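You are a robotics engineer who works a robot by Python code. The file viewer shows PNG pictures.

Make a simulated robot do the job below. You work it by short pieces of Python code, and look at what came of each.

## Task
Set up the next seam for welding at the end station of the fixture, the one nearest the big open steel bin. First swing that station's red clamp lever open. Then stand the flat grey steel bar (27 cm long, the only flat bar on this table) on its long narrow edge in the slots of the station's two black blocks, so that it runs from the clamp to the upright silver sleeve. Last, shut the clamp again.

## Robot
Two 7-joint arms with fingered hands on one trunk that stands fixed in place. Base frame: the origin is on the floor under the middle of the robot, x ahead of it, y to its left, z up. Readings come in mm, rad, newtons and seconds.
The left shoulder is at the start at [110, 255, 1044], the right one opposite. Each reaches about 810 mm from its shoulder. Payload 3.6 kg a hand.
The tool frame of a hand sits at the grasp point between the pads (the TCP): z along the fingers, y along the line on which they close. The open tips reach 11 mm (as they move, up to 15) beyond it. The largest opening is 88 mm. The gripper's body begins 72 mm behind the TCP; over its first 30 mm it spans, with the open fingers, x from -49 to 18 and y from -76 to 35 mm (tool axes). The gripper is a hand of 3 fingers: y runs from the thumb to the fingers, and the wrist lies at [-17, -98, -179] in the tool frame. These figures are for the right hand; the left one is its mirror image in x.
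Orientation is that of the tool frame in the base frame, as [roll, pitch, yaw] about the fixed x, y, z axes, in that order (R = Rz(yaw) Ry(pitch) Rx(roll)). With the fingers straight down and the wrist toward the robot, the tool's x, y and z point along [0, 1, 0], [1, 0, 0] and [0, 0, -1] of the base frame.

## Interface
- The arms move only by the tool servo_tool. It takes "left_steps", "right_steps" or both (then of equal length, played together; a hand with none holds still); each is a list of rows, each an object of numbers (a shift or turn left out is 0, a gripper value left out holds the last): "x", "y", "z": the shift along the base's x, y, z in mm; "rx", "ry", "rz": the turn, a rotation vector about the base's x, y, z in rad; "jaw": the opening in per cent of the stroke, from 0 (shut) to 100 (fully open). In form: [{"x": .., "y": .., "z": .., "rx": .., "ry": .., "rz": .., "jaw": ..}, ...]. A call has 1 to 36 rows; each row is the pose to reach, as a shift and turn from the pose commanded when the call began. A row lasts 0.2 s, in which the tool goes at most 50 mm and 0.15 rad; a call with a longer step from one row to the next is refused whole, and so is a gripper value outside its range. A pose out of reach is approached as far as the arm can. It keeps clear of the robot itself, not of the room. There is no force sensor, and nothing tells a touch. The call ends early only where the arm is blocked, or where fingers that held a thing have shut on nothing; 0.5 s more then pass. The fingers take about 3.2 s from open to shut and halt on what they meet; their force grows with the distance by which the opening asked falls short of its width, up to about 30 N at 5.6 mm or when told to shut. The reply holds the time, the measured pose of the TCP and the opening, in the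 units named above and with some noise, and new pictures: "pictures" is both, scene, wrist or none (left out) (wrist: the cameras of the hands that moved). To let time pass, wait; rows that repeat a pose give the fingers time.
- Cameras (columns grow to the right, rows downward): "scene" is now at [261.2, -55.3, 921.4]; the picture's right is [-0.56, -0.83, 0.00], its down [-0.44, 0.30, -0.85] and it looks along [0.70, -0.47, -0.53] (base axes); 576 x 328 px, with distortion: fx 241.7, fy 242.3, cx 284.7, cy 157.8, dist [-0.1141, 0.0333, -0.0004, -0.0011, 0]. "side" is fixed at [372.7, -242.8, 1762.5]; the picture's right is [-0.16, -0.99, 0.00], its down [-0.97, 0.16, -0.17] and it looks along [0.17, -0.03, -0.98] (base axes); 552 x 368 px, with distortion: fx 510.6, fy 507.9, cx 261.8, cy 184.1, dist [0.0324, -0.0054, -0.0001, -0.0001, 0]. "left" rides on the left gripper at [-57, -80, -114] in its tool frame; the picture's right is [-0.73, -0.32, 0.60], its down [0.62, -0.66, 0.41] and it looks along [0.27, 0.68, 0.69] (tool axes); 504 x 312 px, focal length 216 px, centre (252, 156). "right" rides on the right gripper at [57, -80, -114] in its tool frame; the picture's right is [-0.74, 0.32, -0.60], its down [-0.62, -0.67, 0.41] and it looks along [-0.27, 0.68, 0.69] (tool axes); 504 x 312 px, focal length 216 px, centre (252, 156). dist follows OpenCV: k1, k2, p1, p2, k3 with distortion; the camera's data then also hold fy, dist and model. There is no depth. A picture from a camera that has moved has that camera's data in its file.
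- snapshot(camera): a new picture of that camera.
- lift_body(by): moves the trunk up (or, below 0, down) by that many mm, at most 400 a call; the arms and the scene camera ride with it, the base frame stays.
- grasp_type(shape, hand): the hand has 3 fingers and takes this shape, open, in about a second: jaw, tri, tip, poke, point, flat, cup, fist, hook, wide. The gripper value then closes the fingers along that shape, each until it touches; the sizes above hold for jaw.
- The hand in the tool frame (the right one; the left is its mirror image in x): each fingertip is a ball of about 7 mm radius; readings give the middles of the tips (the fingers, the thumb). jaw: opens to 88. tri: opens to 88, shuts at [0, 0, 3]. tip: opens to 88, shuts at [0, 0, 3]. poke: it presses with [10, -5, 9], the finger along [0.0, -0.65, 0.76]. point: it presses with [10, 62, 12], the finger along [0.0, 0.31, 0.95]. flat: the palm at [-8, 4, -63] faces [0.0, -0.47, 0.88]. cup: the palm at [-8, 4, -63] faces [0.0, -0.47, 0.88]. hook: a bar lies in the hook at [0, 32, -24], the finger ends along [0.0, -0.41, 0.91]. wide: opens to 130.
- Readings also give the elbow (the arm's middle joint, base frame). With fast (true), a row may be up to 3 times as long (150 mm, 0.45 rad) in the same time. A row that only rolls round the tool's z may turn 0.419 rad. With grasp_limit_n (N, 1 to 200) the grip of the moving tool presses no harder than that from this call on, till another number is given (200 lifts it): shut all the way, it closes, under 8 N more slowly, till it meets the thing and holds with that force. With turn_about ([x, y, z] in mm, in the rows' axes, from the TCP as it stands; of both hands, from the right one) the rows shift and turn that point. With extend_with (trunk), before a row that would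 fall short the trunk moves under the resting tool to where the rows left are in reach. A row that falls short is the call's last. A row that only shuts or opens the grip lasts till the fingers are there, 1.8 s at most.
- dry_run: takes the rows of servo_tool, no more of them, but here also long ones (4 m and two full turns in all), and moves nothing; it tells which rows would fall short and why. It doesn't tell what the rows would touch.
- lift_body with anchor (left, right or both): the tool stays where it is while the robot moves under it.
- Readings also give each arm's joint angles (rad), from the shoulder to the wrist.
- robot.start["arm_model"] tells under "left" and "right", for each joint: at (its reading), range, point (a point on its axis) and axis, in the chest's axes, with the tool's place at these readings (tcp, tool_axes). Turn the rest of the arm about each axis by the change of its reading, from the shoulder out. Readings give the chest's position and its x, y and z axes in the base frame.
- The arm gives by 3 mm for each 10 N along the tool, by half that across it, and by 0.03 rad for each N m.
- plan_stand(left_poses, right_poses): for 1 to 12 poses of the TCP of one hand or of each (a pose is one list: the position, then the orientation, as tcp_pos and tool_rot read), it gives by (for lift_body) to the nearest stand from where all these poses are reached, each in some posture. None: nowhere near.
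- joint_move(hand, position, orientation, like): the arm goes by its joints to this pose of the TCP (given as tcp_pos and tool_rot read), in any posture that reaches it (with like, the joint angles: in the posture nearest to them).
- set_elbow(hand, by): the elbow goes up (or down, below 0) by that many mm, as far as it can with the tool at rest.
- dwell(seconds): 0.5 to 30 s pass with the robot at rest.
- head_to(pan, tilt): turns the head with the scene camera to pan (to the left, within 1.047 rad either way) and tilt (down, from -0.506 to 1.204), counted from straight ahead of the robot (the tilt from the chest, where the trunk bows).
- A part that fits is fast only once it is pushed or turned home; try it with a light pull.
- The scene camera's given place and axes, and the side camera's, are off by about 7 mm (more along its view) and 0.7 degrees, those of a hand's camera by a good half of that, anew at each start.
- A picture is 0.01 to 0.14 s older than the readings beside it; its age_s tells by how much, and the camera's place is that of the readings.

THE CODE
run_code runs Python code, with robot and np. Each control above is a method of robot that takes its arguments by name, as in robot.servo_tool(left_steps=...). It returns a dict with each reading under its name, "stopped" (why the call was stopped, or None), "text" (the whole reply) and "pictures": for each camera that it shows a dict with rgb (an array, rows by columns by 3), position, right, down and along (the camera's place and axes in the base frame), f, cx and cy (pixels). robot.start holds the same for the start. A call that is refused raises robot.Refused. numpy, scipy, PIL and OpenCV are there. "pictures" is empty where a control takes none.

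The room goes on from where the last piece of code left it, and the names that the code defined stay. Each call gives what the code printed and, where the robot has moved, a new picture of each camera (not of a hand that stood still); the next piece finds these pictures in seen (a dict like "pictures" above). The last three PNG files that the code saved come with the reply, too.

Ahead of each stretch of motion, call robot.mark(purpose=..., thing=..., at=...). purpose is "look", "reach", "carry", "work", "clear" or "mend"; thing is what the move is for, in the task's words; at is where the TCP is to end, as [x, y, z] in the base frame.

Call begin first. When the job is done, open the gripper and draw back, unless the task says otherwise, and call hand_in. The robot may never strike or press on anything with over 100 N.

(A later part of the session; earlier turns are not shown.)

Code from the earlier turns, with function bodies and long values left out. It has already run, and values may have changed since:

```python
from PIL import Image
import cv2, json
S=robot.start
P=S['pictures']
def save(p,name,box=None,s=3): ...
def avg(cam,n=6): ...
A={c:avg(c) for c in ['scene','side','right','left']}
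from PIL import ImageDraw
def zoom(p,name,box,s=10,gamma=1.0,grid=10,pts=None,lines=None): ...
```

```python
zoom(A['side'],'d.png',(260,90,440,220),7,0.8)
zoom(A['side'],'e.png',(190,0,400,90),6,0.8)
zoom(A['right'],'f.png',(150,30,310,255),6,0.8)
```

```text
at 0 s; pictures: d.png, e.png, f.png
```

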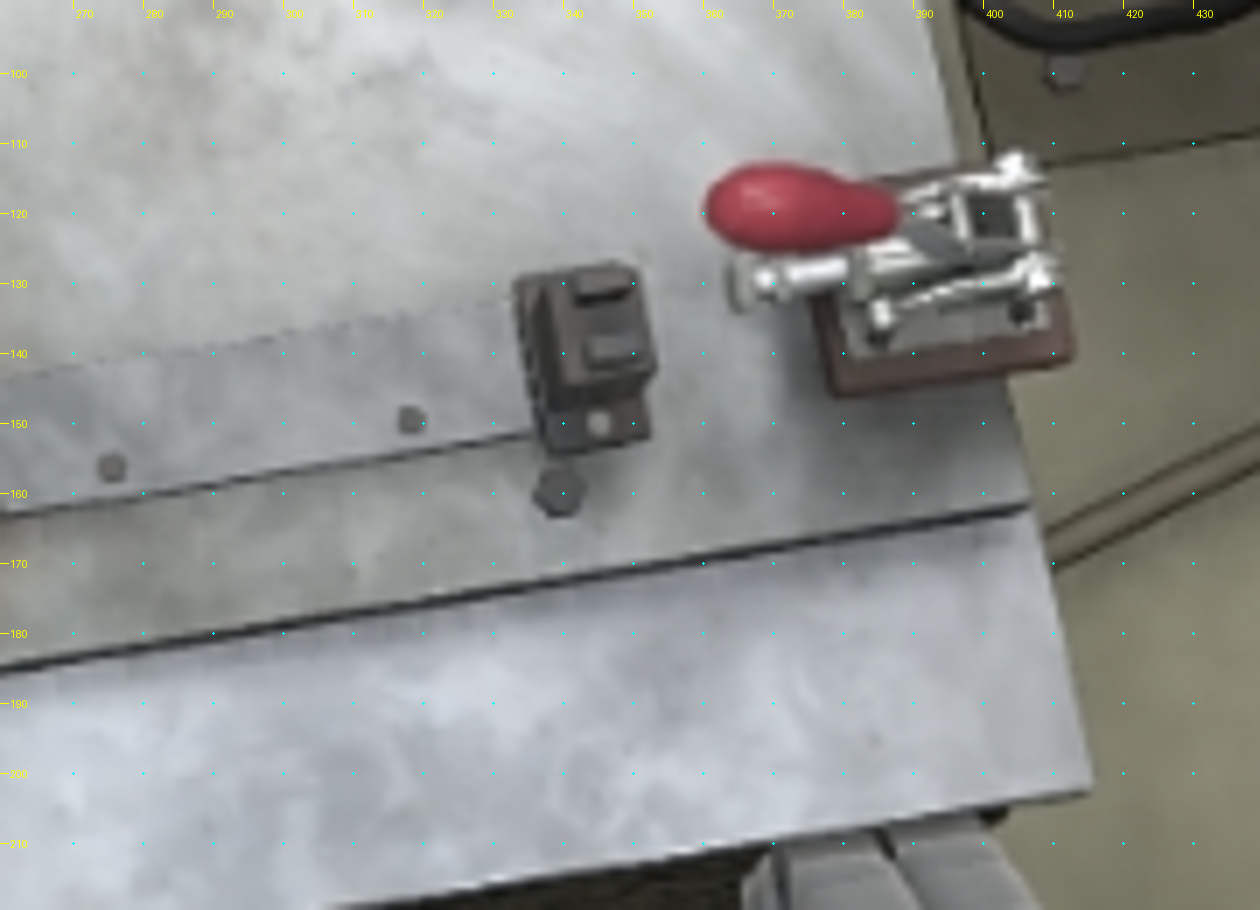

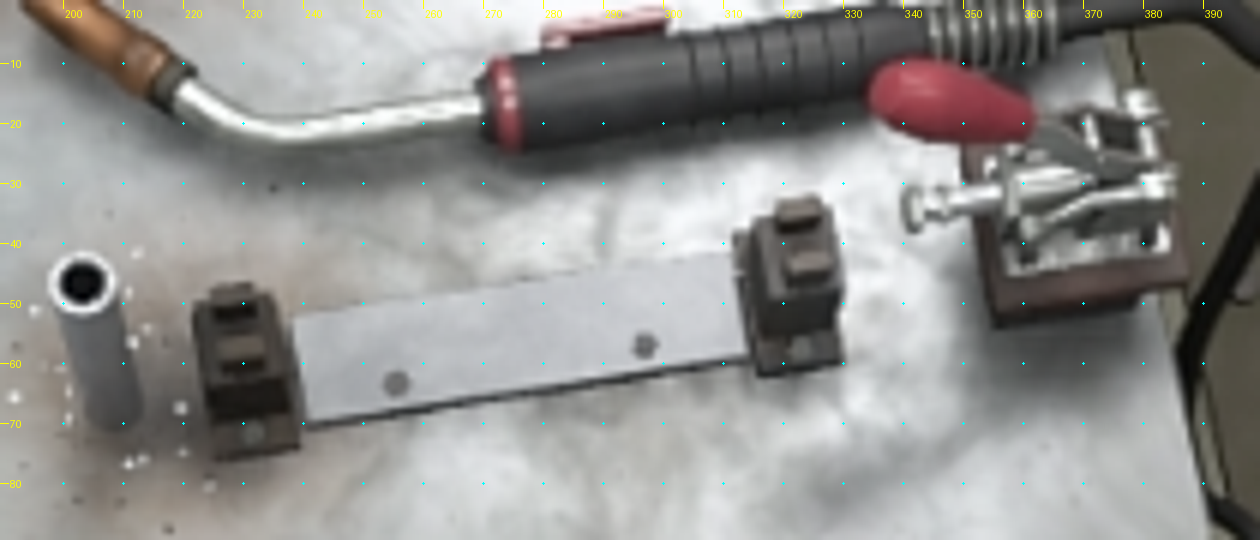

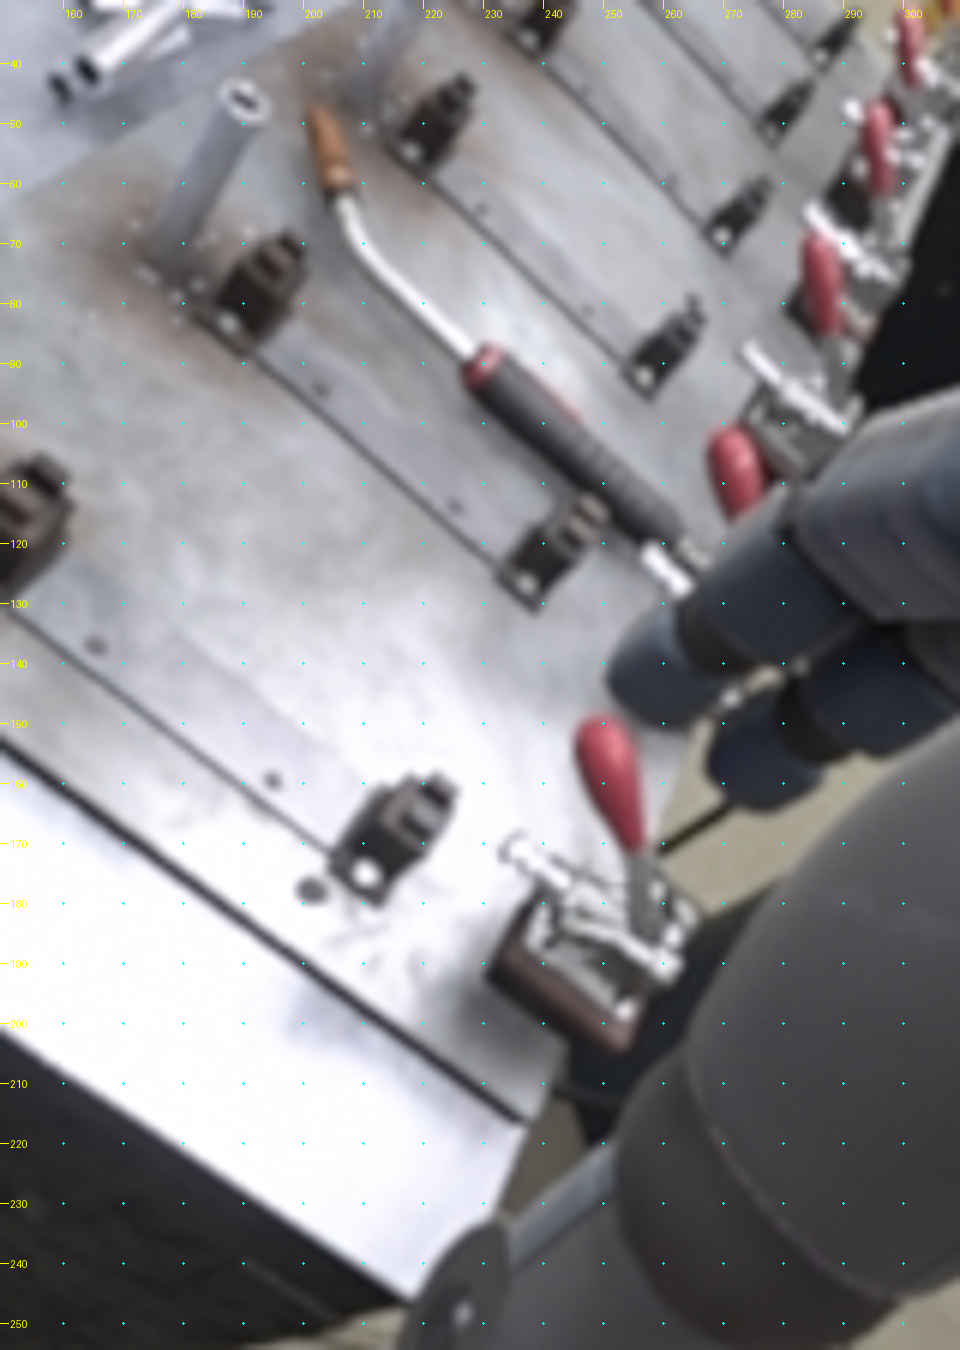

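```python
from scipy.spatial.transform import Rotation as Rot
from scipy.optimize import least_squares
obs=[]  # (view,name,u,v)
def add(view,box,s,d):
    for k,(X,Y) in d.items(): obs.append((view,k,box[0]+X/s-0.5,box[1]+Y/s-0.5))
add('scene',(130,80),7,dict(sl1=(750,92),hex1=(696,571),pc=(645,675),b1s=(981,420),s1=(1128,358),bNL=(801,1037),bNR=(851,998),bNRb=(870,1166),bFL=(85,457),b1s2=(657,195),b2s2=(1117,101),s22=(991,120),s12=(560,36),spA=(627,458),spB=(768,514),spC=(823,521),spD=(837,542)))
add('side',(100,90),7,dict(sl1=(865,406),hex1=(771,636),pc=(706,731),b1s=(1060,527),s1=(1232,467),bNL=(675,1194),bNR=(708,1181),bFL=(327,352),bFR=(355,343),spA=(767,417),spB=(852,563),spC=(889,595),spD=(892,628)))
add('right',(0,10),7,dict(sl1=(997,504),hex1=(725,663),pc=(590,660),b1s=(1012,806),s1=(1162,893),bNR=(55,842),bNRb=(80,920),bFR=(683,252),bFL=(658,233),spA=(898,584),spB=(844,695),spC=(843,732),spD=(818,750)))
add('left',(295,120),7,dict(sl1=(790,139),hex1=(802,432),pc=(799,538),b1s=(1015,213),s1=(1150,89),bNL=(1124,982),bNR=(1150,955),bFL=(302,400),bFR=(318,381),spA=(671,281),spB=(831,345),spC=(887,353),spD=(912,375)))
add('left',(324,0),7,dict(sl2=(132,663),b1s2=(328,740),s12=(427,640),s22=(634,479),b2s2=(792,380),s2=(1245,731)))
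add('scene',(265,30),7,dict(s2=(421,641),b2s=(568,611),hex2=(576,660),pr=(897,612),tc=(1128,738)))
add('side',(260,90),7,dict(s2=(411,419),b2s=(599,423),hex2=(559,491),pr=(1028,503),tc=(1093,792)))
add('side',(190,0),6,dict(sl2=(82,283),b1s2=(254,433),s12=(397,383),s22=(645,346),b2s2=(799,347)))
add('right',(150,30),6,dict(sl2=(244,101),b1s2=(229,321),s12=(321,389),s22=(456,506),b2s2=(526,584),s2=(273,780),b2s=(366,875),hex2=(313,889),pr=(530,1117)))
V={k:dict(v,cam=k) for k,v in A.items()}
CORR={k:np.zeros(6) for k in A}
def camRt(p,corr=None):
    c=CORR[p['cam']] if corr is None else corr
    R=np.array([p['right'],p['down'],p['along']]).T
    u,_,vt=np.linalg.svd(R); R=u@vt
    return R@Rot.from_rotvec(c[3:]).as_matrix(), np.array(p['position'])+R@c[:3]
PP=0.0
def proj(p,X,corr=None):
    R,t=camRt(p,corr); q=(np.atleast_2d(X)-t)@R
    x=q[:,0]/q[:,2]; y=q[:,1]/q[:,2]
    if 'dist' in p:
        k1,k2,p1,p2,k3=p['dist']; r=x*x+y*y; g=1+k1*r+k2*r*r+k3*r**3
        x,y=x*g+2*p1*x*y+p2*(r+2*x*x), y*g+p1*(r+2*y*y)+2*p2*x*y
    return np.c_[p['f']*x+p['cx']+PP,p.get('fy',p['f'])*y+p['cy']+PP]
def ray(p,u,v):
    R,t=camRt(p)
    K=np.array([[p['f'],0,p['cx']+PP],[0,p.get('fy',p['f']),p['cy']+PP],[0,0,1]])
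    x,y=cv2.undistortPointsIter(np.array([[[u,v]]],float),K,np.array(p.get('dist',np.zeros(5)),float),None,None,(3,100,1e-9))[0,0]
    d=R@np.array([x,y,1]); return t,d/np.linalg.norm(d)
def tri(l):
    M=np.zeros((3,3)); b=np.zeros(3)
    for p,u,v in l:
        t,d=ray(p,u,v); Q=np.eye(3)-np.outer(d,d); M+=Q; b+=Q@t
    return np.linalg.solve(M,b)
def onplane(p,u,v,val,ax=2):
    t,d=ray(p,u,v); return t+d*(val-t[ax])/d[ax]
def BA(verbose=True):
    names=sorted({o[1] for o in obs}); names=[n for n in names if sum(o[1]==n for o in obs)>1]
    cams=list(CORR)
    X0=np.array([tri([(V[o[0]],o[2],o[3]) for o in obs if o[1]==n]) for n in names])
    byv={}
    for o in obs:
        if o[1] in names: byv.setdefault(o[0],[]).append((names.index(o[1]),o[2],o[3]))
    byv={k:np.array(v) for k,v in byv.items()}
    def f(z):
        C=z[:6*len(cams)].reshape(-1,6); X=z[6*len(cams):].reshape(-1,3); r=[]
        for k,a in byv.items():
            r.append(((proj(V[k],X[a[:,0].astype(int)],C[cams.index(V[k]['cam'])])-a[:,1:])/0.35).ravel())
        for c,k in zip(C,cams):
            sc=1 if k.startswith('s') else 0.55
            r.append(c/np.array([4,4,6,.007,.007,.007])/sc)
        g=lambda n:X[names.index(n)]
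        e=[(np.linalg.norm(g('bNL')-g('bFL'))-270)/2,(np.linalg.norm(g('bNR')-g('bFR'))-270)/2]
        for grp in (['s1','s2','s12','s22'],['b1s','b2s','b1s2','b2s2'],['pc','pr'],['hex1','hex2'],['sl1','sl2'],['bNL','bNR','bFL','bFR']):
            zz=np.array([g(n)[2] for n in grp]); e+=list((zz-zz.mean())/0.3)
        r.append(e)
        return np.concatenate(r)
    s=least_squares(f,np.r_[np.concatenate([CORR[k] for k in cams]),X0.ravel()],loss='soft_l1',f_scale=2,x_scale='jac')
    for i,k in enumerate(cams): CORR[k]=s.x[6*i:6*i+6]
    X=dict(zip(names,s.x[6*len(cams):].reshape(-1,3)))
    if verbose:
        print('cost',s.cost,len(s.fun))
        for k in cams: print(k,np.round(CORR[k][:3],1),np.round(np.degrees(CORR[k][3:]),2))
        for n in names: print(n,X[n].round(1),[ (o[0],np.round(proj(V[o[0]],X[n])[0]-o[2:],1).tolist()) for o in obs if o[1]==n])
    return X,s.cost
for PP in (0,-0.5): print(PP,BA(False)[1])
X,_=BA()
```

```text
0 293.2702252201248
-0.5 293.73293524752467
cost 293.73293524825425 216
scene [ 0.6 -2.2 -6.8] [ 0.41  0.05 -0.18]
side [-0.5  0.2  1.2] [ 0.11 -0.21 -0.2 ]
right [-0.9  1.3 -1.7] [-0.01 -0.12 -0.08]
left [-0.3 -1.4  3.9] [ 0.21  0.03 -0.04]
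b1s [ 601.  -253.9  720.8] [('scene', [0.3, -0.3]), ('side', [-0.1, -0.1]), ('right', [0.2, 0.1]), ('left', [-0.2, 0.5])]
b1s2 [ 811.4 -245.6  720.8] [('scene', [-0.2, 0.0]), ('left', [0.3, 0.1]), ('side', [-0.1, -0.2]), ('right', [-0.1, 0.2])]
b2s [ 601.  -453.8  720.8] [('scene', [0.1, 0.1]), ('side', [0.1, -0.1]), ('right', [-0.2, -0.1])]
b2s2 [ 811.5 -444.5  720.8] [('scene', [0.1, -0.0]), ('left', [-0.1, 0.0]), ('side', [0.1, 0.1]), ('right', [0.0, -0.2])]
bFL [685.  -47.7 734.6] [('scene', [0.2, -0.3]), ('side', [-0.2, 0.0]), ('right', [-0.6, 0.2]), ('left', [-0.1, -0.3])]
bFR [686.6 -56.5 734.7] [('side', [-0.0, -0.1]), ('right', [-0.1, 0.1]), ('left', [-0.0, -0.0])]
bNL [ 423.  -115.6  734.7] [('scene', [0.0, 0.1]), ('side', [-0.1, -0.1]), ('left', [0.0, -0.1])]
bNR [ 425.6 -125.3  734.8] [('scene', [0.1, 0.2]), ('side', [-0.1, -0.3]), ('right', [-0.2, -0.1]), ('left', [0.2, -0.4])]
bNRb [ 425.  -125.3  695.8] [('scene', [0.1, 0.1]), ('right', [0.0, -0.2])]
hex1 [ 582.7 -164.1  714.3] [('scene', [-0.1, 0.0]), ('side', [0.1, 0.1]), ('right', [0.2, 0.1]), ('left', [-0.1, 0.1])]
hex2 [ 583.3 -439.3  714.3] [('scene', [-0.1, -0.2]), ('side', [0.1, 0.1]), ('right', [-0.1, 0.0])]
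pc [ 558.  -140.7  709.1] [('scene', [-0.2, -0.1]), ('side', [0.2, 0.2]), ('right', [0.0, 0.2]), ('left', [-0.1, -0.0])]
pr [ 558.7 -578.1  709.1] [('scene', [-0.0, -0.1]), ('side', [-0.0, -0.2]), ('right', [-0.2, 0.3])]
s1 [ 610.9 -307.6  720. ] [('scene', [-0.1, 0.1]), ('side', [-0.0, 0.0]), ('right', [0.1, -0.1]), ('left', [0.1, -0.0])]
s12 [ 822.2 -298.6  720.1] [('scene', [31.4, 17.8]), ('left', [-0.1, -0.1]), ('side', [-0.3, -0.1]), ('right', [0.1, -0.4])]
s2 [ 611.2 -398.   720. ] [('left', [0.2, -0.1]), ('scene', [-0.2, -0.1]), ('side', [-0.2, 0.1]), ('right', [0.0, 0.0])]
s22 [ 821.4 -389.7  720. ] [('scene', [-0.1, -0.1]), ('left', [0.2, -0.2]), ('side', [-0.1, 0.0]), ('right', [-0.1, -0.1])]
sl1 [ 622.9 -205.8  811.1] [('scene', [-0.2, -0.1]), ('side', [0.1, 0.1]), ('right', [0.2, 0.3]), ('left', [-0.2, 0.2])]
sl2 [ 833.6 -197.4  811.1] [('left', [-0.0, 0.3]), ('side', [0.2, 0.1]), ('right', [0.2, -0.3])]
spA [ 650.6 -172.4  711.4] [('scene', [-0.2, -0.2]), ('side', [0.1, 0.0]), ('right', [-0.0, 0.4]), ('left', [-0.2, 0.1])]
spB [ 601.7 -191.1  711.7] [('scene', [-0.1, -0.0]), ('side', [0.1, 0.0]), ('right', [0.0, -0.0]), ('left', [-0.0, 0.0])]
spC [ 589.8 -200.5  712.4] [('scene', [-0.1, 0.0]), ('side', [0.0, 0.1]), ('right', [0.1, -0.0]), ('left', [0.1, -0.1])]
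spD [ 580.  -199.8  711.5] [('scene', [0.1, 0.1]), ('side', [0.0, 0.1]), ('right', [0.2, -0.3]), ('left', [-0.1, 0.2])]
tc [ 470.1 -582.9  695.8] [('scene', [-0.1, -0.0]), ('side', [0.0, 0.0])]
at 0 s; pictures: none, as the robot has not moved
```

```python
obs=[o for o in obs if not(o[0]=='scene' and o[1]=='s12')]
X,c=BA(False); print(c); print({k:v.round(1).tolist() for k,v in X.items()})
for k in CORR: print(k,CORR[k][:3].round(1),np.degrees(CORR[k][3:]).round(2))
zoom(V['scene'],'a.png',(325,40,395,125),15,0.65,5)
zoom(V['side'],'b.png',(330,105,420,160),15,0.9,5)
zoom(V['right'],'c.png',(200,140,275,210),15,1.0,5)
```

```text
18.76507946879015
{'b1s': [600.8, -253.7, 721.3], 'b1s2': [811.0, -245.4, 721.4], 'b2s': [600.7, -453.4, 721.3], 'b2s2': [811.1, -444.2, 721.3], 'bFL': [684.9, -47.5, 734.9], 'bFR': [686.4, -56.5, 734.9], 'bNL': [422.8, -115.5, 734.9], 'bNR': [425.5, -125.2, 734.9], 'bNRb': [424.9, -125.2, 696.0], 'hex1': [582.6, -164.0, 714.7], 'hex2': [583.1, -439.0, 714.6], 'pc': [557.8, -140.6, 709.4], 'pr': [558.6, -577.7, 709.4], 's1': [610.8, -307.5, 720.1], 's12': [821.5, -298.9, 720.0], 's2': [611.1, -397.9, 720.0], 's22': [821.3, -389.5, 720.0], 'sl1': [622.7, -205.7, 811.5], 'sl2': [833.2, -197.4, 811.5], 'spA': [650.4, -172.2, 711.9], 'spB': [601.5, -191.0, 712.1], 'spC': [589.7, -200.3, 712.7], 'spD': [579.9, -199.7, 711.8], 'tc': [470.1, -582.5, 696.0]}
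scene [ 1.  -1.9 -7. ] [ 0.49 -0.01 -0.13]
side [-0.4  0.1  1.5] [ 0.1  -0.22 -0.19]
right [-0.9  1.2 -1.8] [-0.01 -0.13 -0.07]
left [-0.3 -1.4  3.8] [ 0.21  0.03 -0.02]
at 0 s; pictures: a.png, b.png, c.png
```

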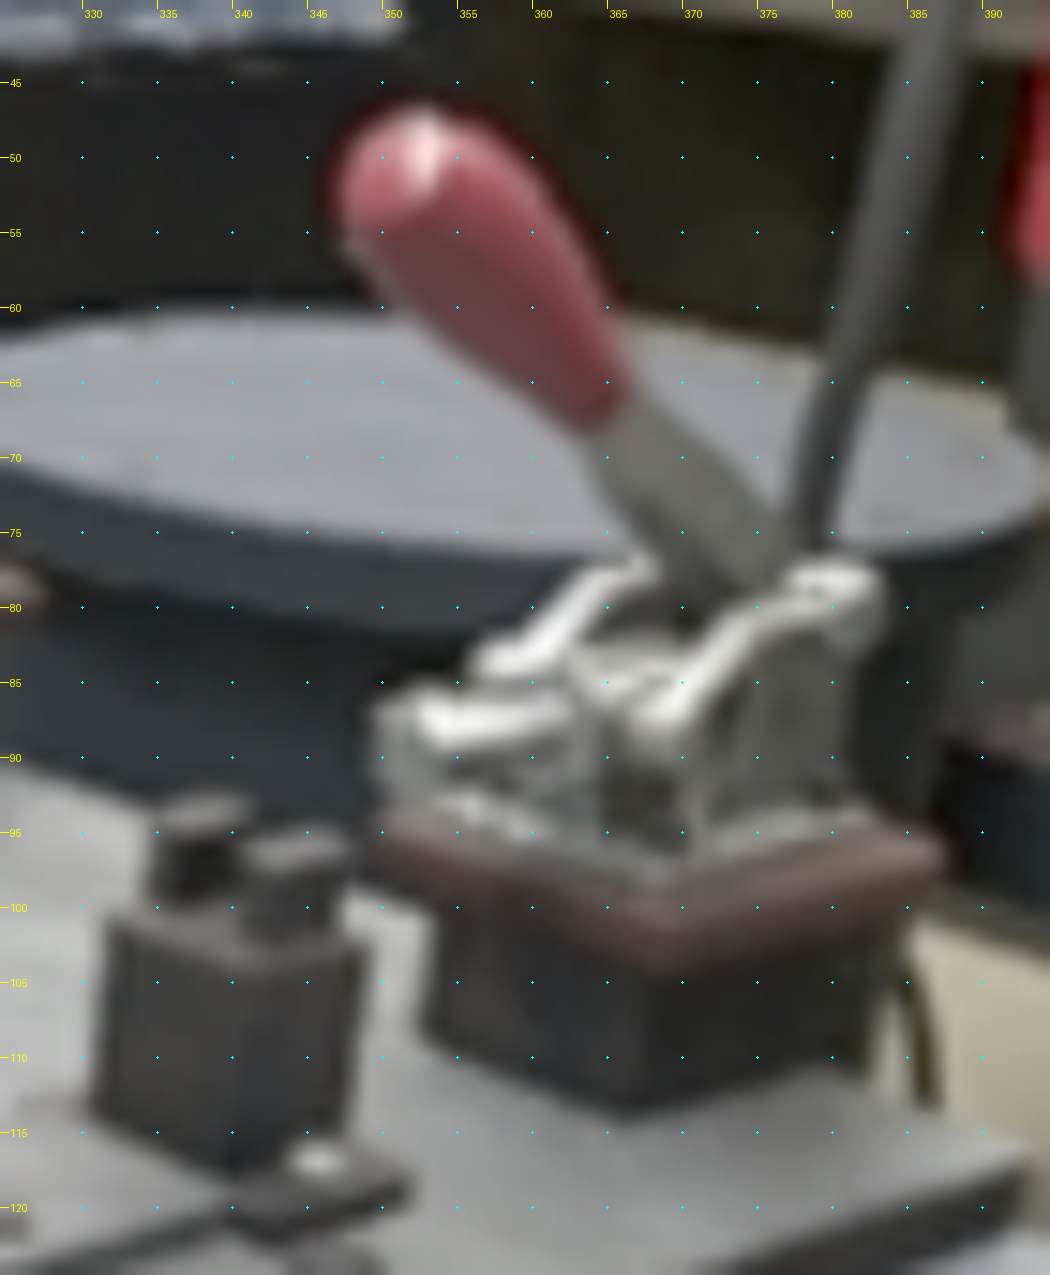

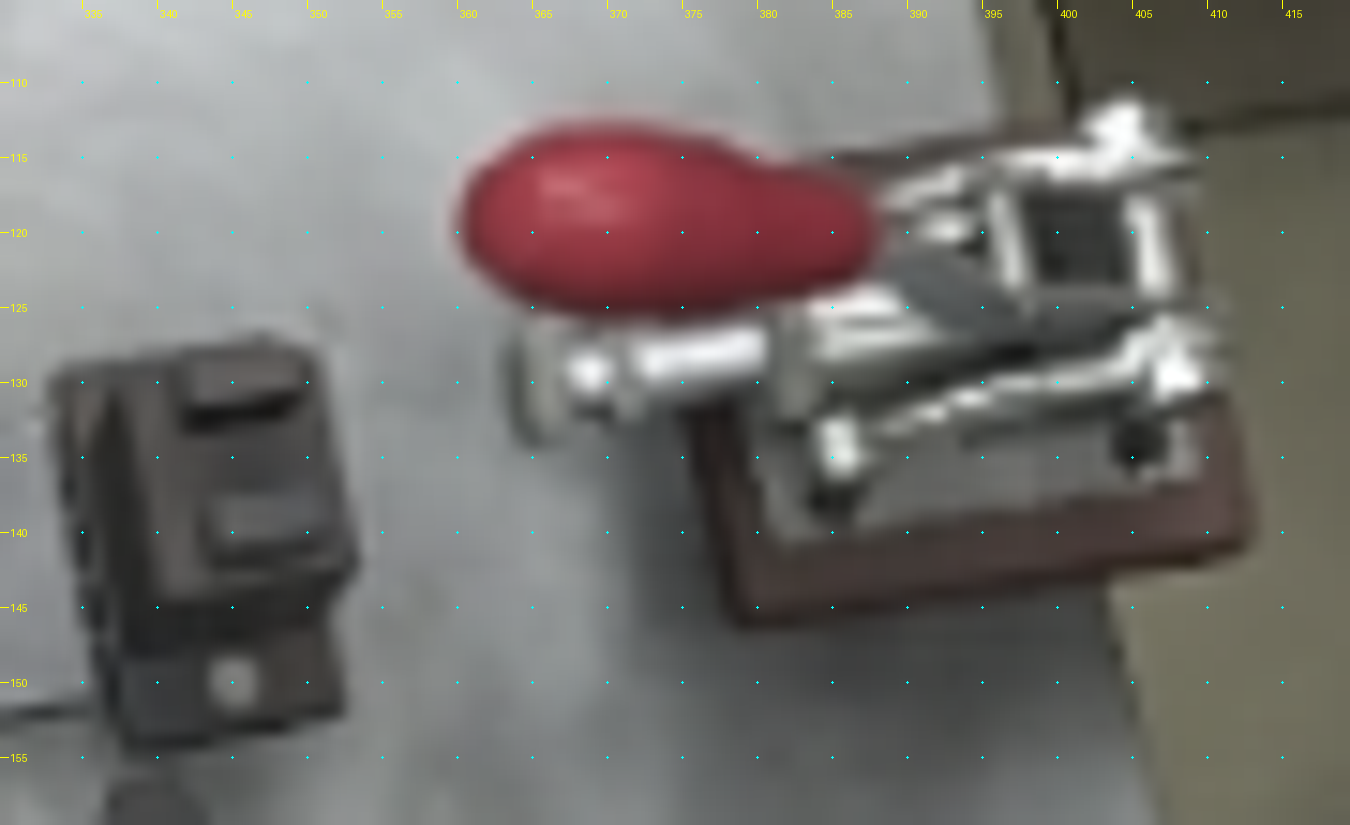

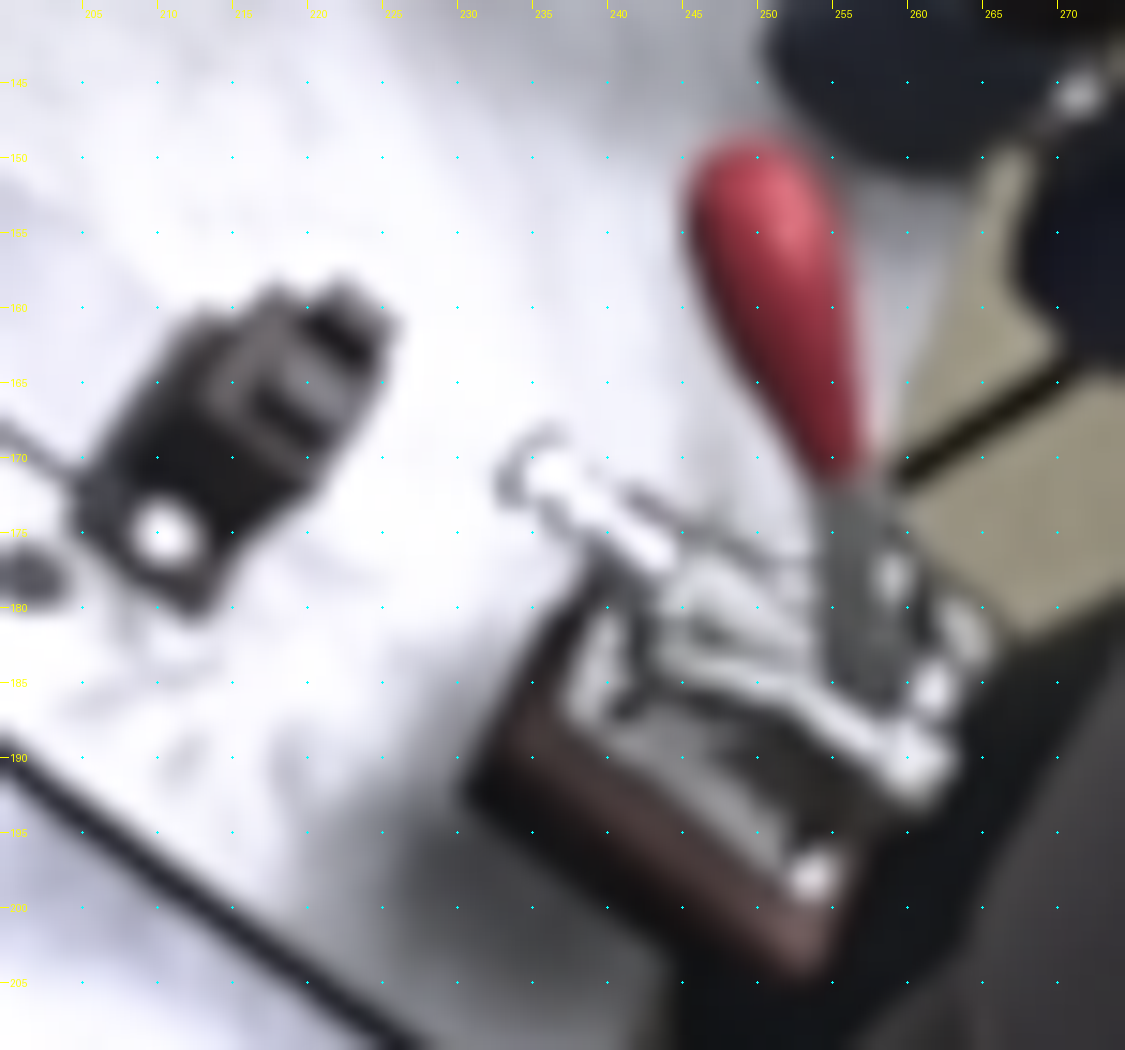

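```python
def T(name,**k):
    l=[(V[c],*uv) for c,uv in k.items()]; x=tri(l)
    print(name,x.round(1),[np.round(proj(p,x)[0]-[u,v],1).tolist() for p,u,v in l]); return x
T('pin near',scene=(381,80.3),side=(407.8,130),right=(260.3,191))
T('bulb',scene=(354,54.5),side=(370,119),right=(250.5,155.5))
T('grip base',scene=(364.5,66.5),side=(386.5,120),right=(255.5,170.5))
T('pad',scene=(351.5,90),side=(365,130),right=(235,171))
T('cheek near',scene=(344.2,96),side=(347,138.5),right=(219.8,165))
T('cheek far',scene=(338,93.5),side=(345.5,129),right=(223.8,159.8))
for uv in [(404,112.5),(407.8,130)]: print(onplane(V['side'],*uv,783))
for c,uv in [('scene',(349,48.8)),('right',(248.5,148.8)),('scene',(354,54.5)),('right',(250.5,155.5)),('scene',(364.5,66.5)),('right',(255.5,170.5))]: print(c,onplane(V[c],*uv,622.7,0))
zoom(V['scene'],'a.png',(228,85,285,152),16,0.6,5)
zoom(V['side'],'b.png',(212,135,265,175),20,0.7,5)
zoom(V['left'],'c.png',(398,122,452,166),20,0.7,5)
```

```text
pin near [ 606.4 -569.3  790.1] [[-0.2, -0.5], [0.6, -0.6], [-0.9, 0.4]]
bulb [ 623.8 -482.1  851. ] [[0.3, -0.1], [-0.8, -0.4], [0.1, 0.4]]
grip base [ 623.6 -521.3  822.4] [[-0.2, -0.1], [-0.0, 0.0], [-0.0, 0.2]]
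pad [ 624.3 -490.6  771.1] [[0.6, 0.2], [0.2, -0.3], [-0.3, -0.5]]
cheek near [ 612.4 -451.7  766.7] [[-0.3, 0.1], [-0.2, 0.5], [0.5, 0.1]]
cheek far [ 632.7 -452.9  767. ] [[-0.3, 0.0], [0.0, 0.3], [0.2, 0.0]]
[ 643.81222569 -570.36029005  783.        ]
[ 607.14925128 -570.27936835  783.        ]
scene [ 622.7        -461.92843561  863.51728533]
right [ 622.7        -464.64877986  865.26288877]
scene [ 622.7        -479.68278664  851.07017153]
right [ 622.7        -480.64238729  852.94168339]
scene [ 622.7        -520.83101954  822.39981064]
right [ 622.7        -520.42608786  824.07730907]
at 0 s; pictures: a.png, b.png, c.png
```

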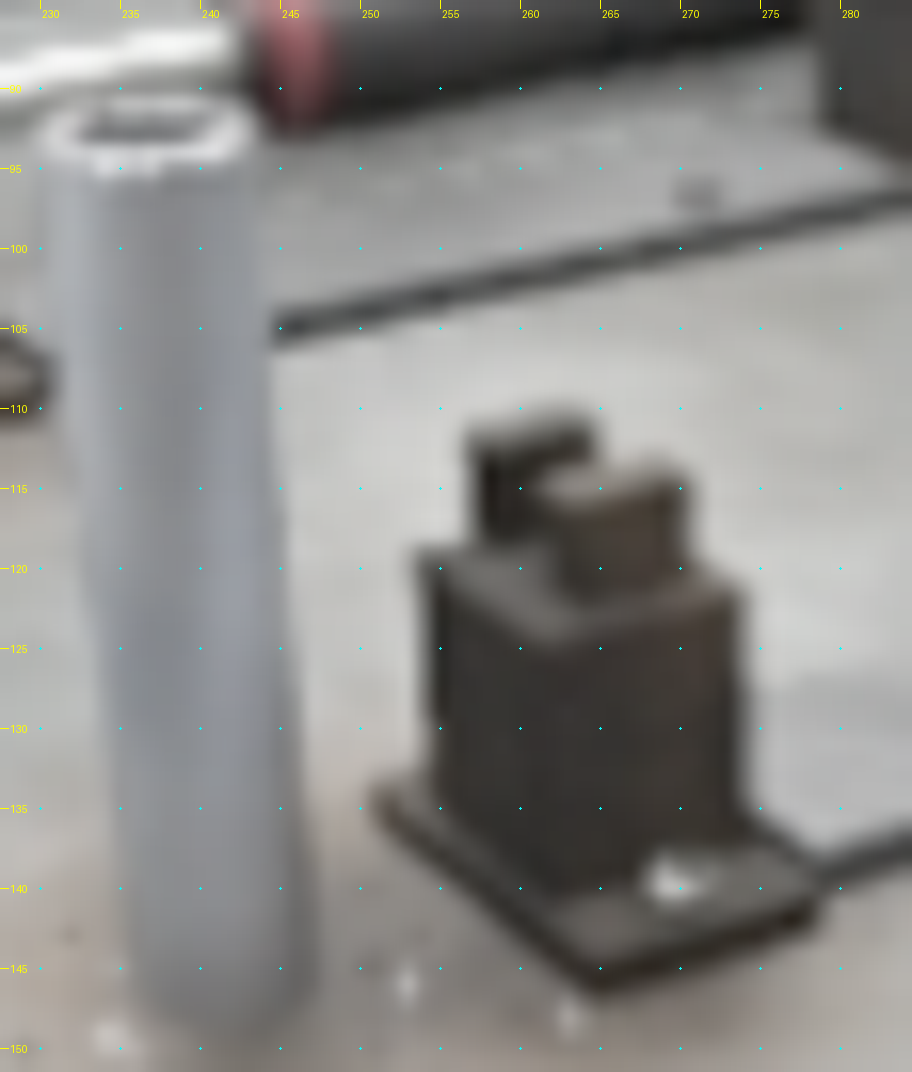

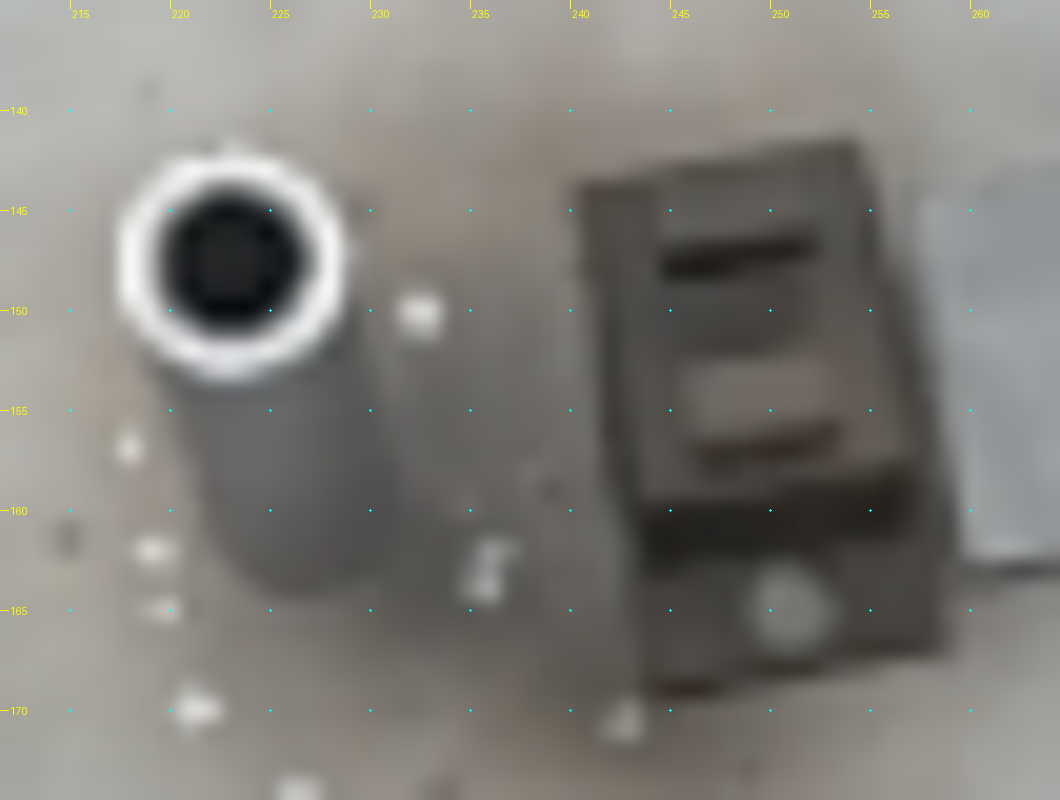

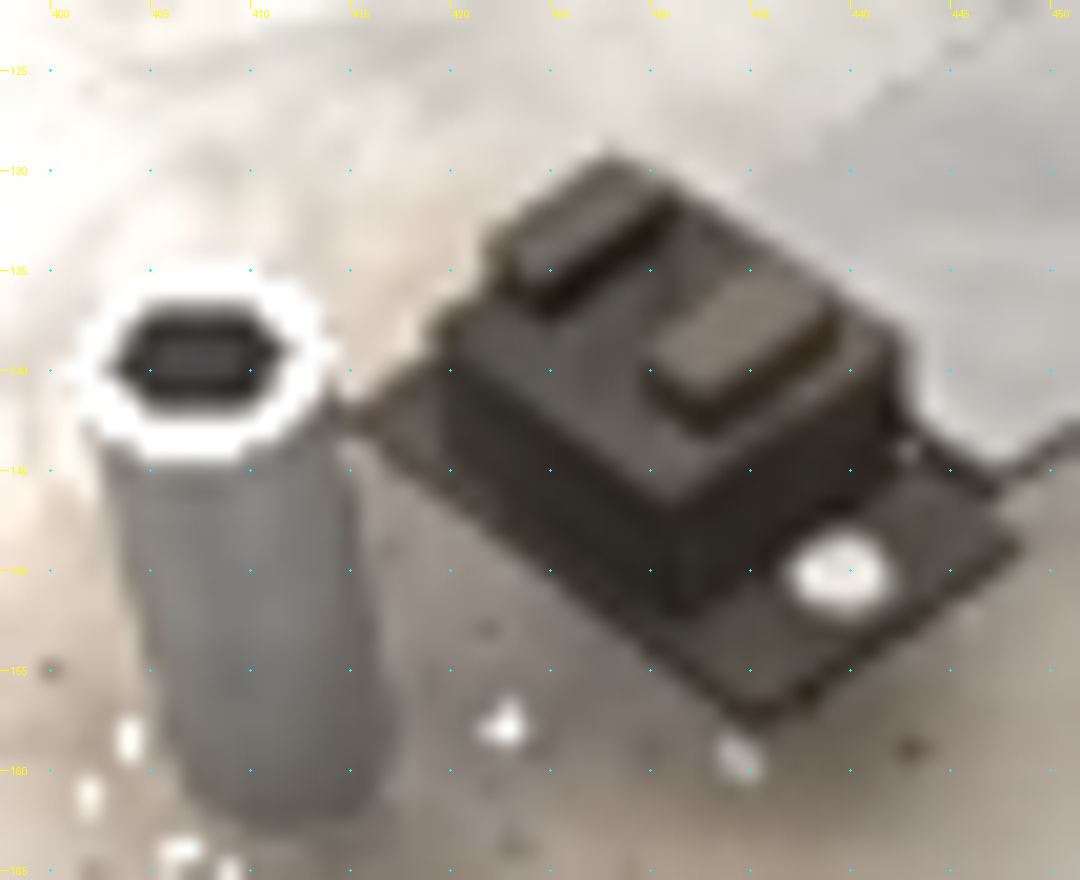

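```python
T('cheek near',scene=(265.6,114.6),side=(249.3,154.3),left=(434.6,138.2))
T('cheek far',scene=(260.6,111.2),side=(248.2,144.4),left=(426.4,132.7))
T('block top corner',scene=(262.3,124.5),side=(243.3,159.4),left=(431,146.8))
T('block top corner r',scene=(274.2,121.4),side=(257.2,157.4),left=(442.4,138.5))
for uv in [(424.5,135.8),(431.5,131.2),(429.8,139),(436.3,134.6),(432.7,141.8),(439.5,137.2),(421.8,133.6),(428,129.2)]: print(onplane(V['left'],*uv,766).round(1))
for uv in [(217.2,148),(228.8,147.5),(363.2,130)]: print(onplane(V['side'],*uv,811.5 if uv[0]<300 else 771).round(1))
zoom(V['side'],'a.png',(350,220,552,368),6,0.55,0)
zoom(V['scene'],'b.png',(0,0,576,328),2.5,0.55,0)
zoom(V['left'],'c.png',(0,0,504,312),2.5,0.7,0)
```

```text
cheek near [ 612.2 -253.4  765.7] [[0.2, 0.1], [-0.1, 0.2], [-0.4, -0.2]]
cheek far [ 632.6 -254.1  765.3] [[0.1, 0.2], [-0.2, 0.4], [-0.2, -0.5]]
block top corner [ 606.5 -240.7  751.7] [[-0.8, 0.1], [0.4, 0.4], [0.1, -0.3]]
block top corner r [ 607.6 -267.9  750.6] [[0.0, 0.2], [-0.4, -0.1], [0.4, -0.2]]
[ 627.9 -245.9  766. ]
[ 627.6 -261.5  766. ]
[ 615.7 -246.7  766. ]
[ 615.7 -261.2  766. ]
[ 607.3 -245.4  766. ]
[ 607.4 -260.4  766. ]
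[ 635.4 -246.4  766. ]
[ 635.6 -261.   766. ]
[ 623.8 -194.4  811.5]
[ 621.2 -216.4  811.5]
[ 624.4 -486.6  771. ]
at 0 s; pictures: a.png, b.png, c.png
```

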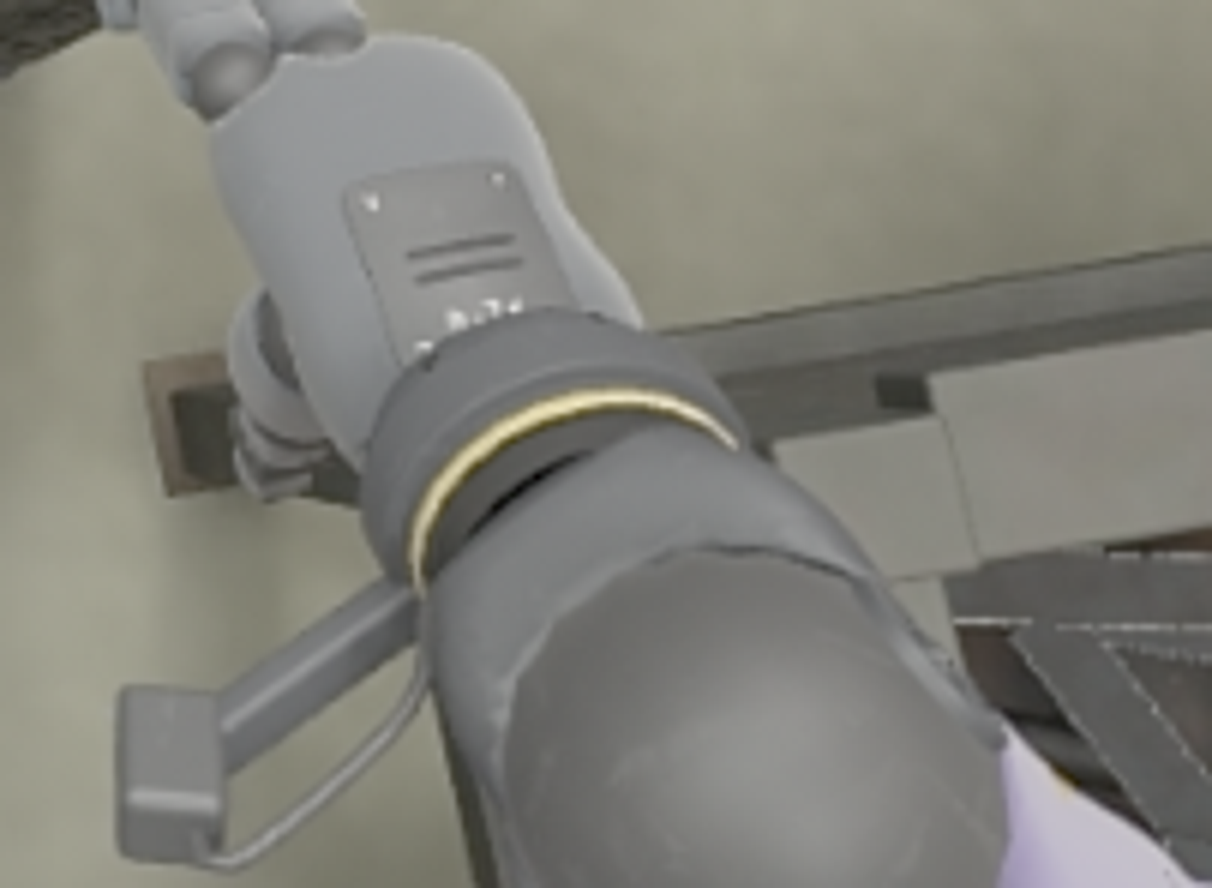

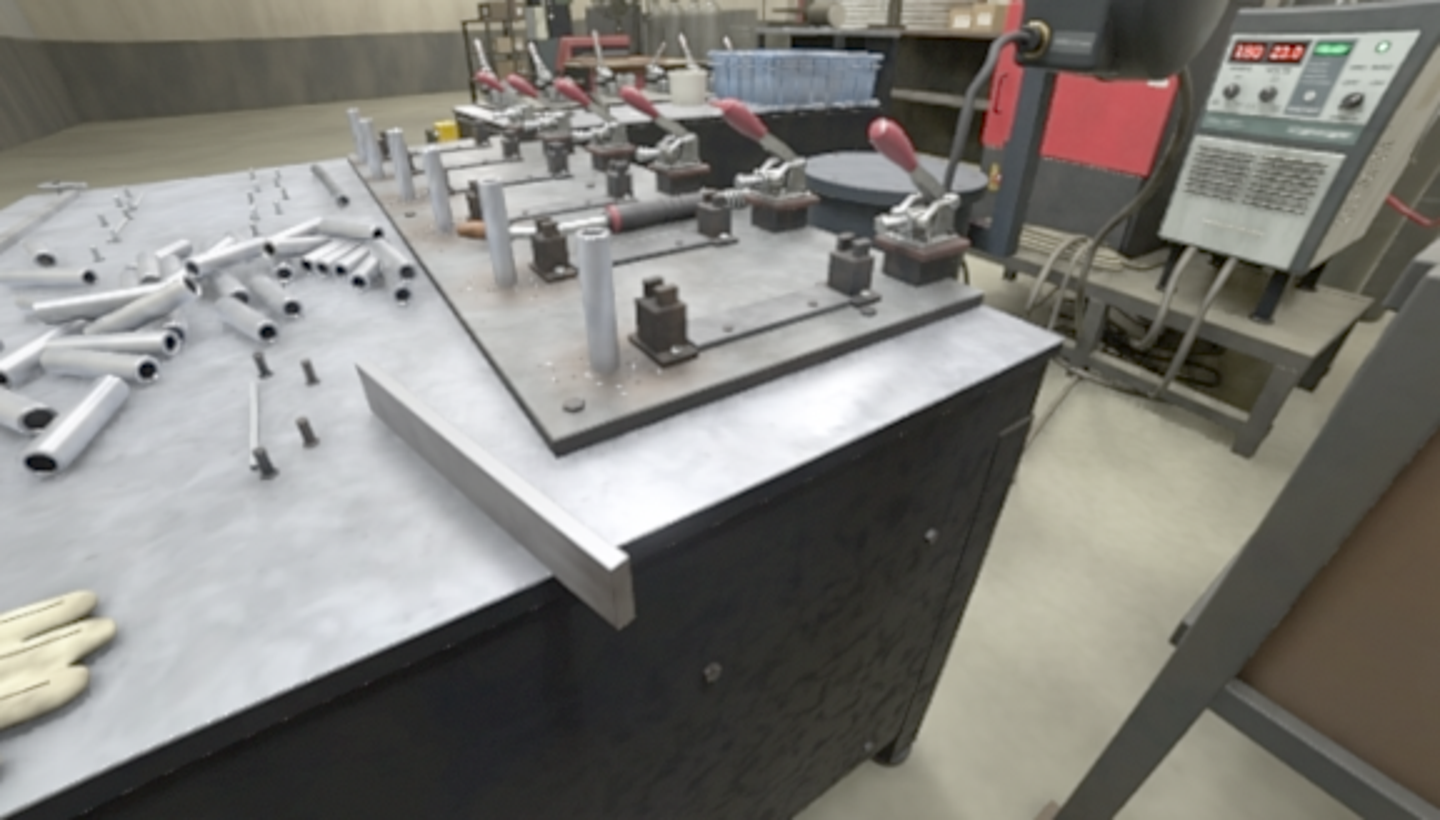

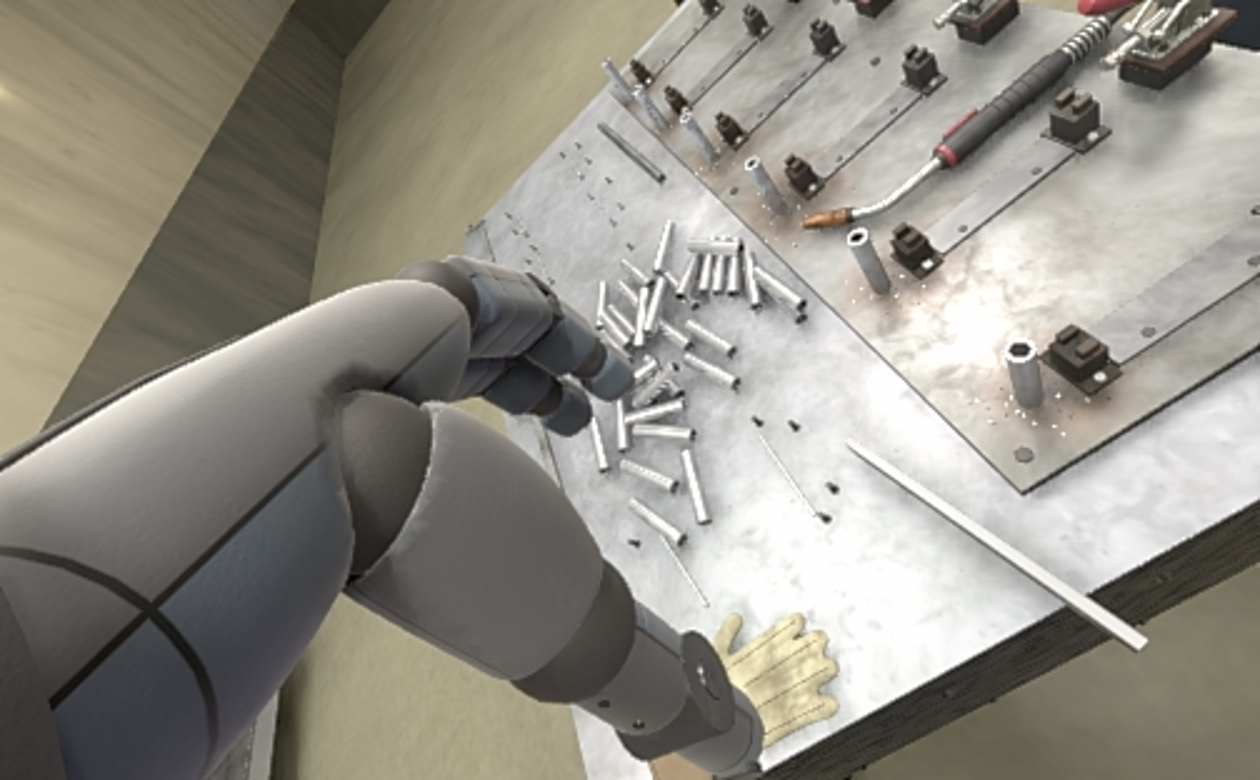

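```python
from scipy.spatial.transform import Slerp
R0=Rot.from_euler('xyz',[np.pi,0,np.pi/2])
RX=lambda d:Rot.from_rotvec([np.radians(d),0,0]); RY=lambda d:Rot.from_rotvec([0,np.radians(d),0]); RZ=lambda d:Rot.from_rotvec([0,0,np.radians(d)])
cmd=[np.array(S['right_tcp_pos'],float),R0]
def rows(poses):
    out=[]
    for q in poses:
        d=q[0]-cmd[0]; r=(q[1]*cmd[1].inv()).as_rotvec()
        o=dict(zip(['x','y','z','rx','ry','rz'],map(float,np.r_[d,r])))
        if len(q)>2 and q[2] is not None: o['jaw']=float(q[2])
        out.append(o)
    return out
PIV=np.array([623.0,-570,788.0]); A0=35.5
def lever(a,r=106,back=0,off=-15):
    # a: lever angle above +y; tool z leans 'off' degrees from the lever's axis
    d=np.array([0,np.cos(np.radians(a)),np.sin(np.radians(a))])
    R=RX(a-90-off)*R0
    return PIV+d*(r+back)-R.apply([0,0,3]),R
p,R=lever(A0); print(p,R.as_matrix().round(2))
poses=[lever(A0,back=50),lever(A0)]+[lever(a) for a in range(50,160,15)]
print(robot.dry_run(right_steps=rows(poses))['text'])
bc=(X['bNL']+X['bNR']+X['bFL']+X['bFR'])/4; bd=(X['bFL']+X['bFR']-X['bNL']-X['bNR'])/2; byaw=np.degrees(np.arctan2(bd[1],bd[0])); print(bc,byaw,np.linalg.norm(bd))
for yaw in (byaw+90,byaw-90):
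    Rb=RZ(yaw)*R0
    poses=[lever(A0,back=50),lever(A0),lever(90),lever(120),lever(120,back=50),(np.array([600,-350,930.]),RZ(yaw/2)*R0),(bc+[0,0,80],Rb),(bc+[0,0,-12],Rb),(bc+[0,0,130],Rb),(np.array([622,-355,860.]),R0),(np.array([622,-355,780.]),R0)]
    print(yaw,robot.dry_run(right_steps=rows(poses))['text'])
```

```text
[ 623.         -481.79552039  851.86938706] [[ 0.    1.    0.  ]
 [ 0.77 -0.   -0.64]
 [-0.64  0.   -0.77]]
right hand would fall short: row 7, 8, 9, 10 (row 7: joint 1, 5 at its end (1 is at the shoulder); short by 15.0 mm and 0.14 rad; no clear posture reaches the last pose from here; with extend_with the robot looks for a place from which the rows are in reach)
right fingertips at the last pose, as now bent (base frame): [[674.0, -663.0, 844.0], [674.0, -666.0, 824.0], [572.0, -667.0, 834.0]]
[554.92407985 -86.16707843 734.91982209] 14.64644475001501 270.29282072759526
104.64644475001501 right hand would fall short: row 4, 5, 6, 7, 8, 9 (row 4: joint 1, 5 at its end (1 is at the shoulder); short by 34.0 mm and 0.314 rad; another posture of the arm reaches the last pose; with extend_with the robot looks for a place from which the rows are in reach)
right fingertips at the last pose, as now bent (base frame): [[673.0, -344.0, 778.0], [673.0, -364.0, 778.0], [571.0, -354.0, 780.0]]
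-75.35355524998499 right hand would fall short: row 4, 5, 6, 7, 8, 9, 10 (row 4: joint 1, 5 at its end (1 is at the shoulder); short by 34.0 mm and 0.314 rad; another posture of the arm reaches the last pose; with extend_with the robot looks for a place from which the rows are in reach)
right fingertips at the last pose, as now bent (base frame): [[673.0, -344.0, 778.0], [673.0, -364.0, 778.0], [571.0, -354.0, 780.0]]
at 0 s; pictures: scene, side
```

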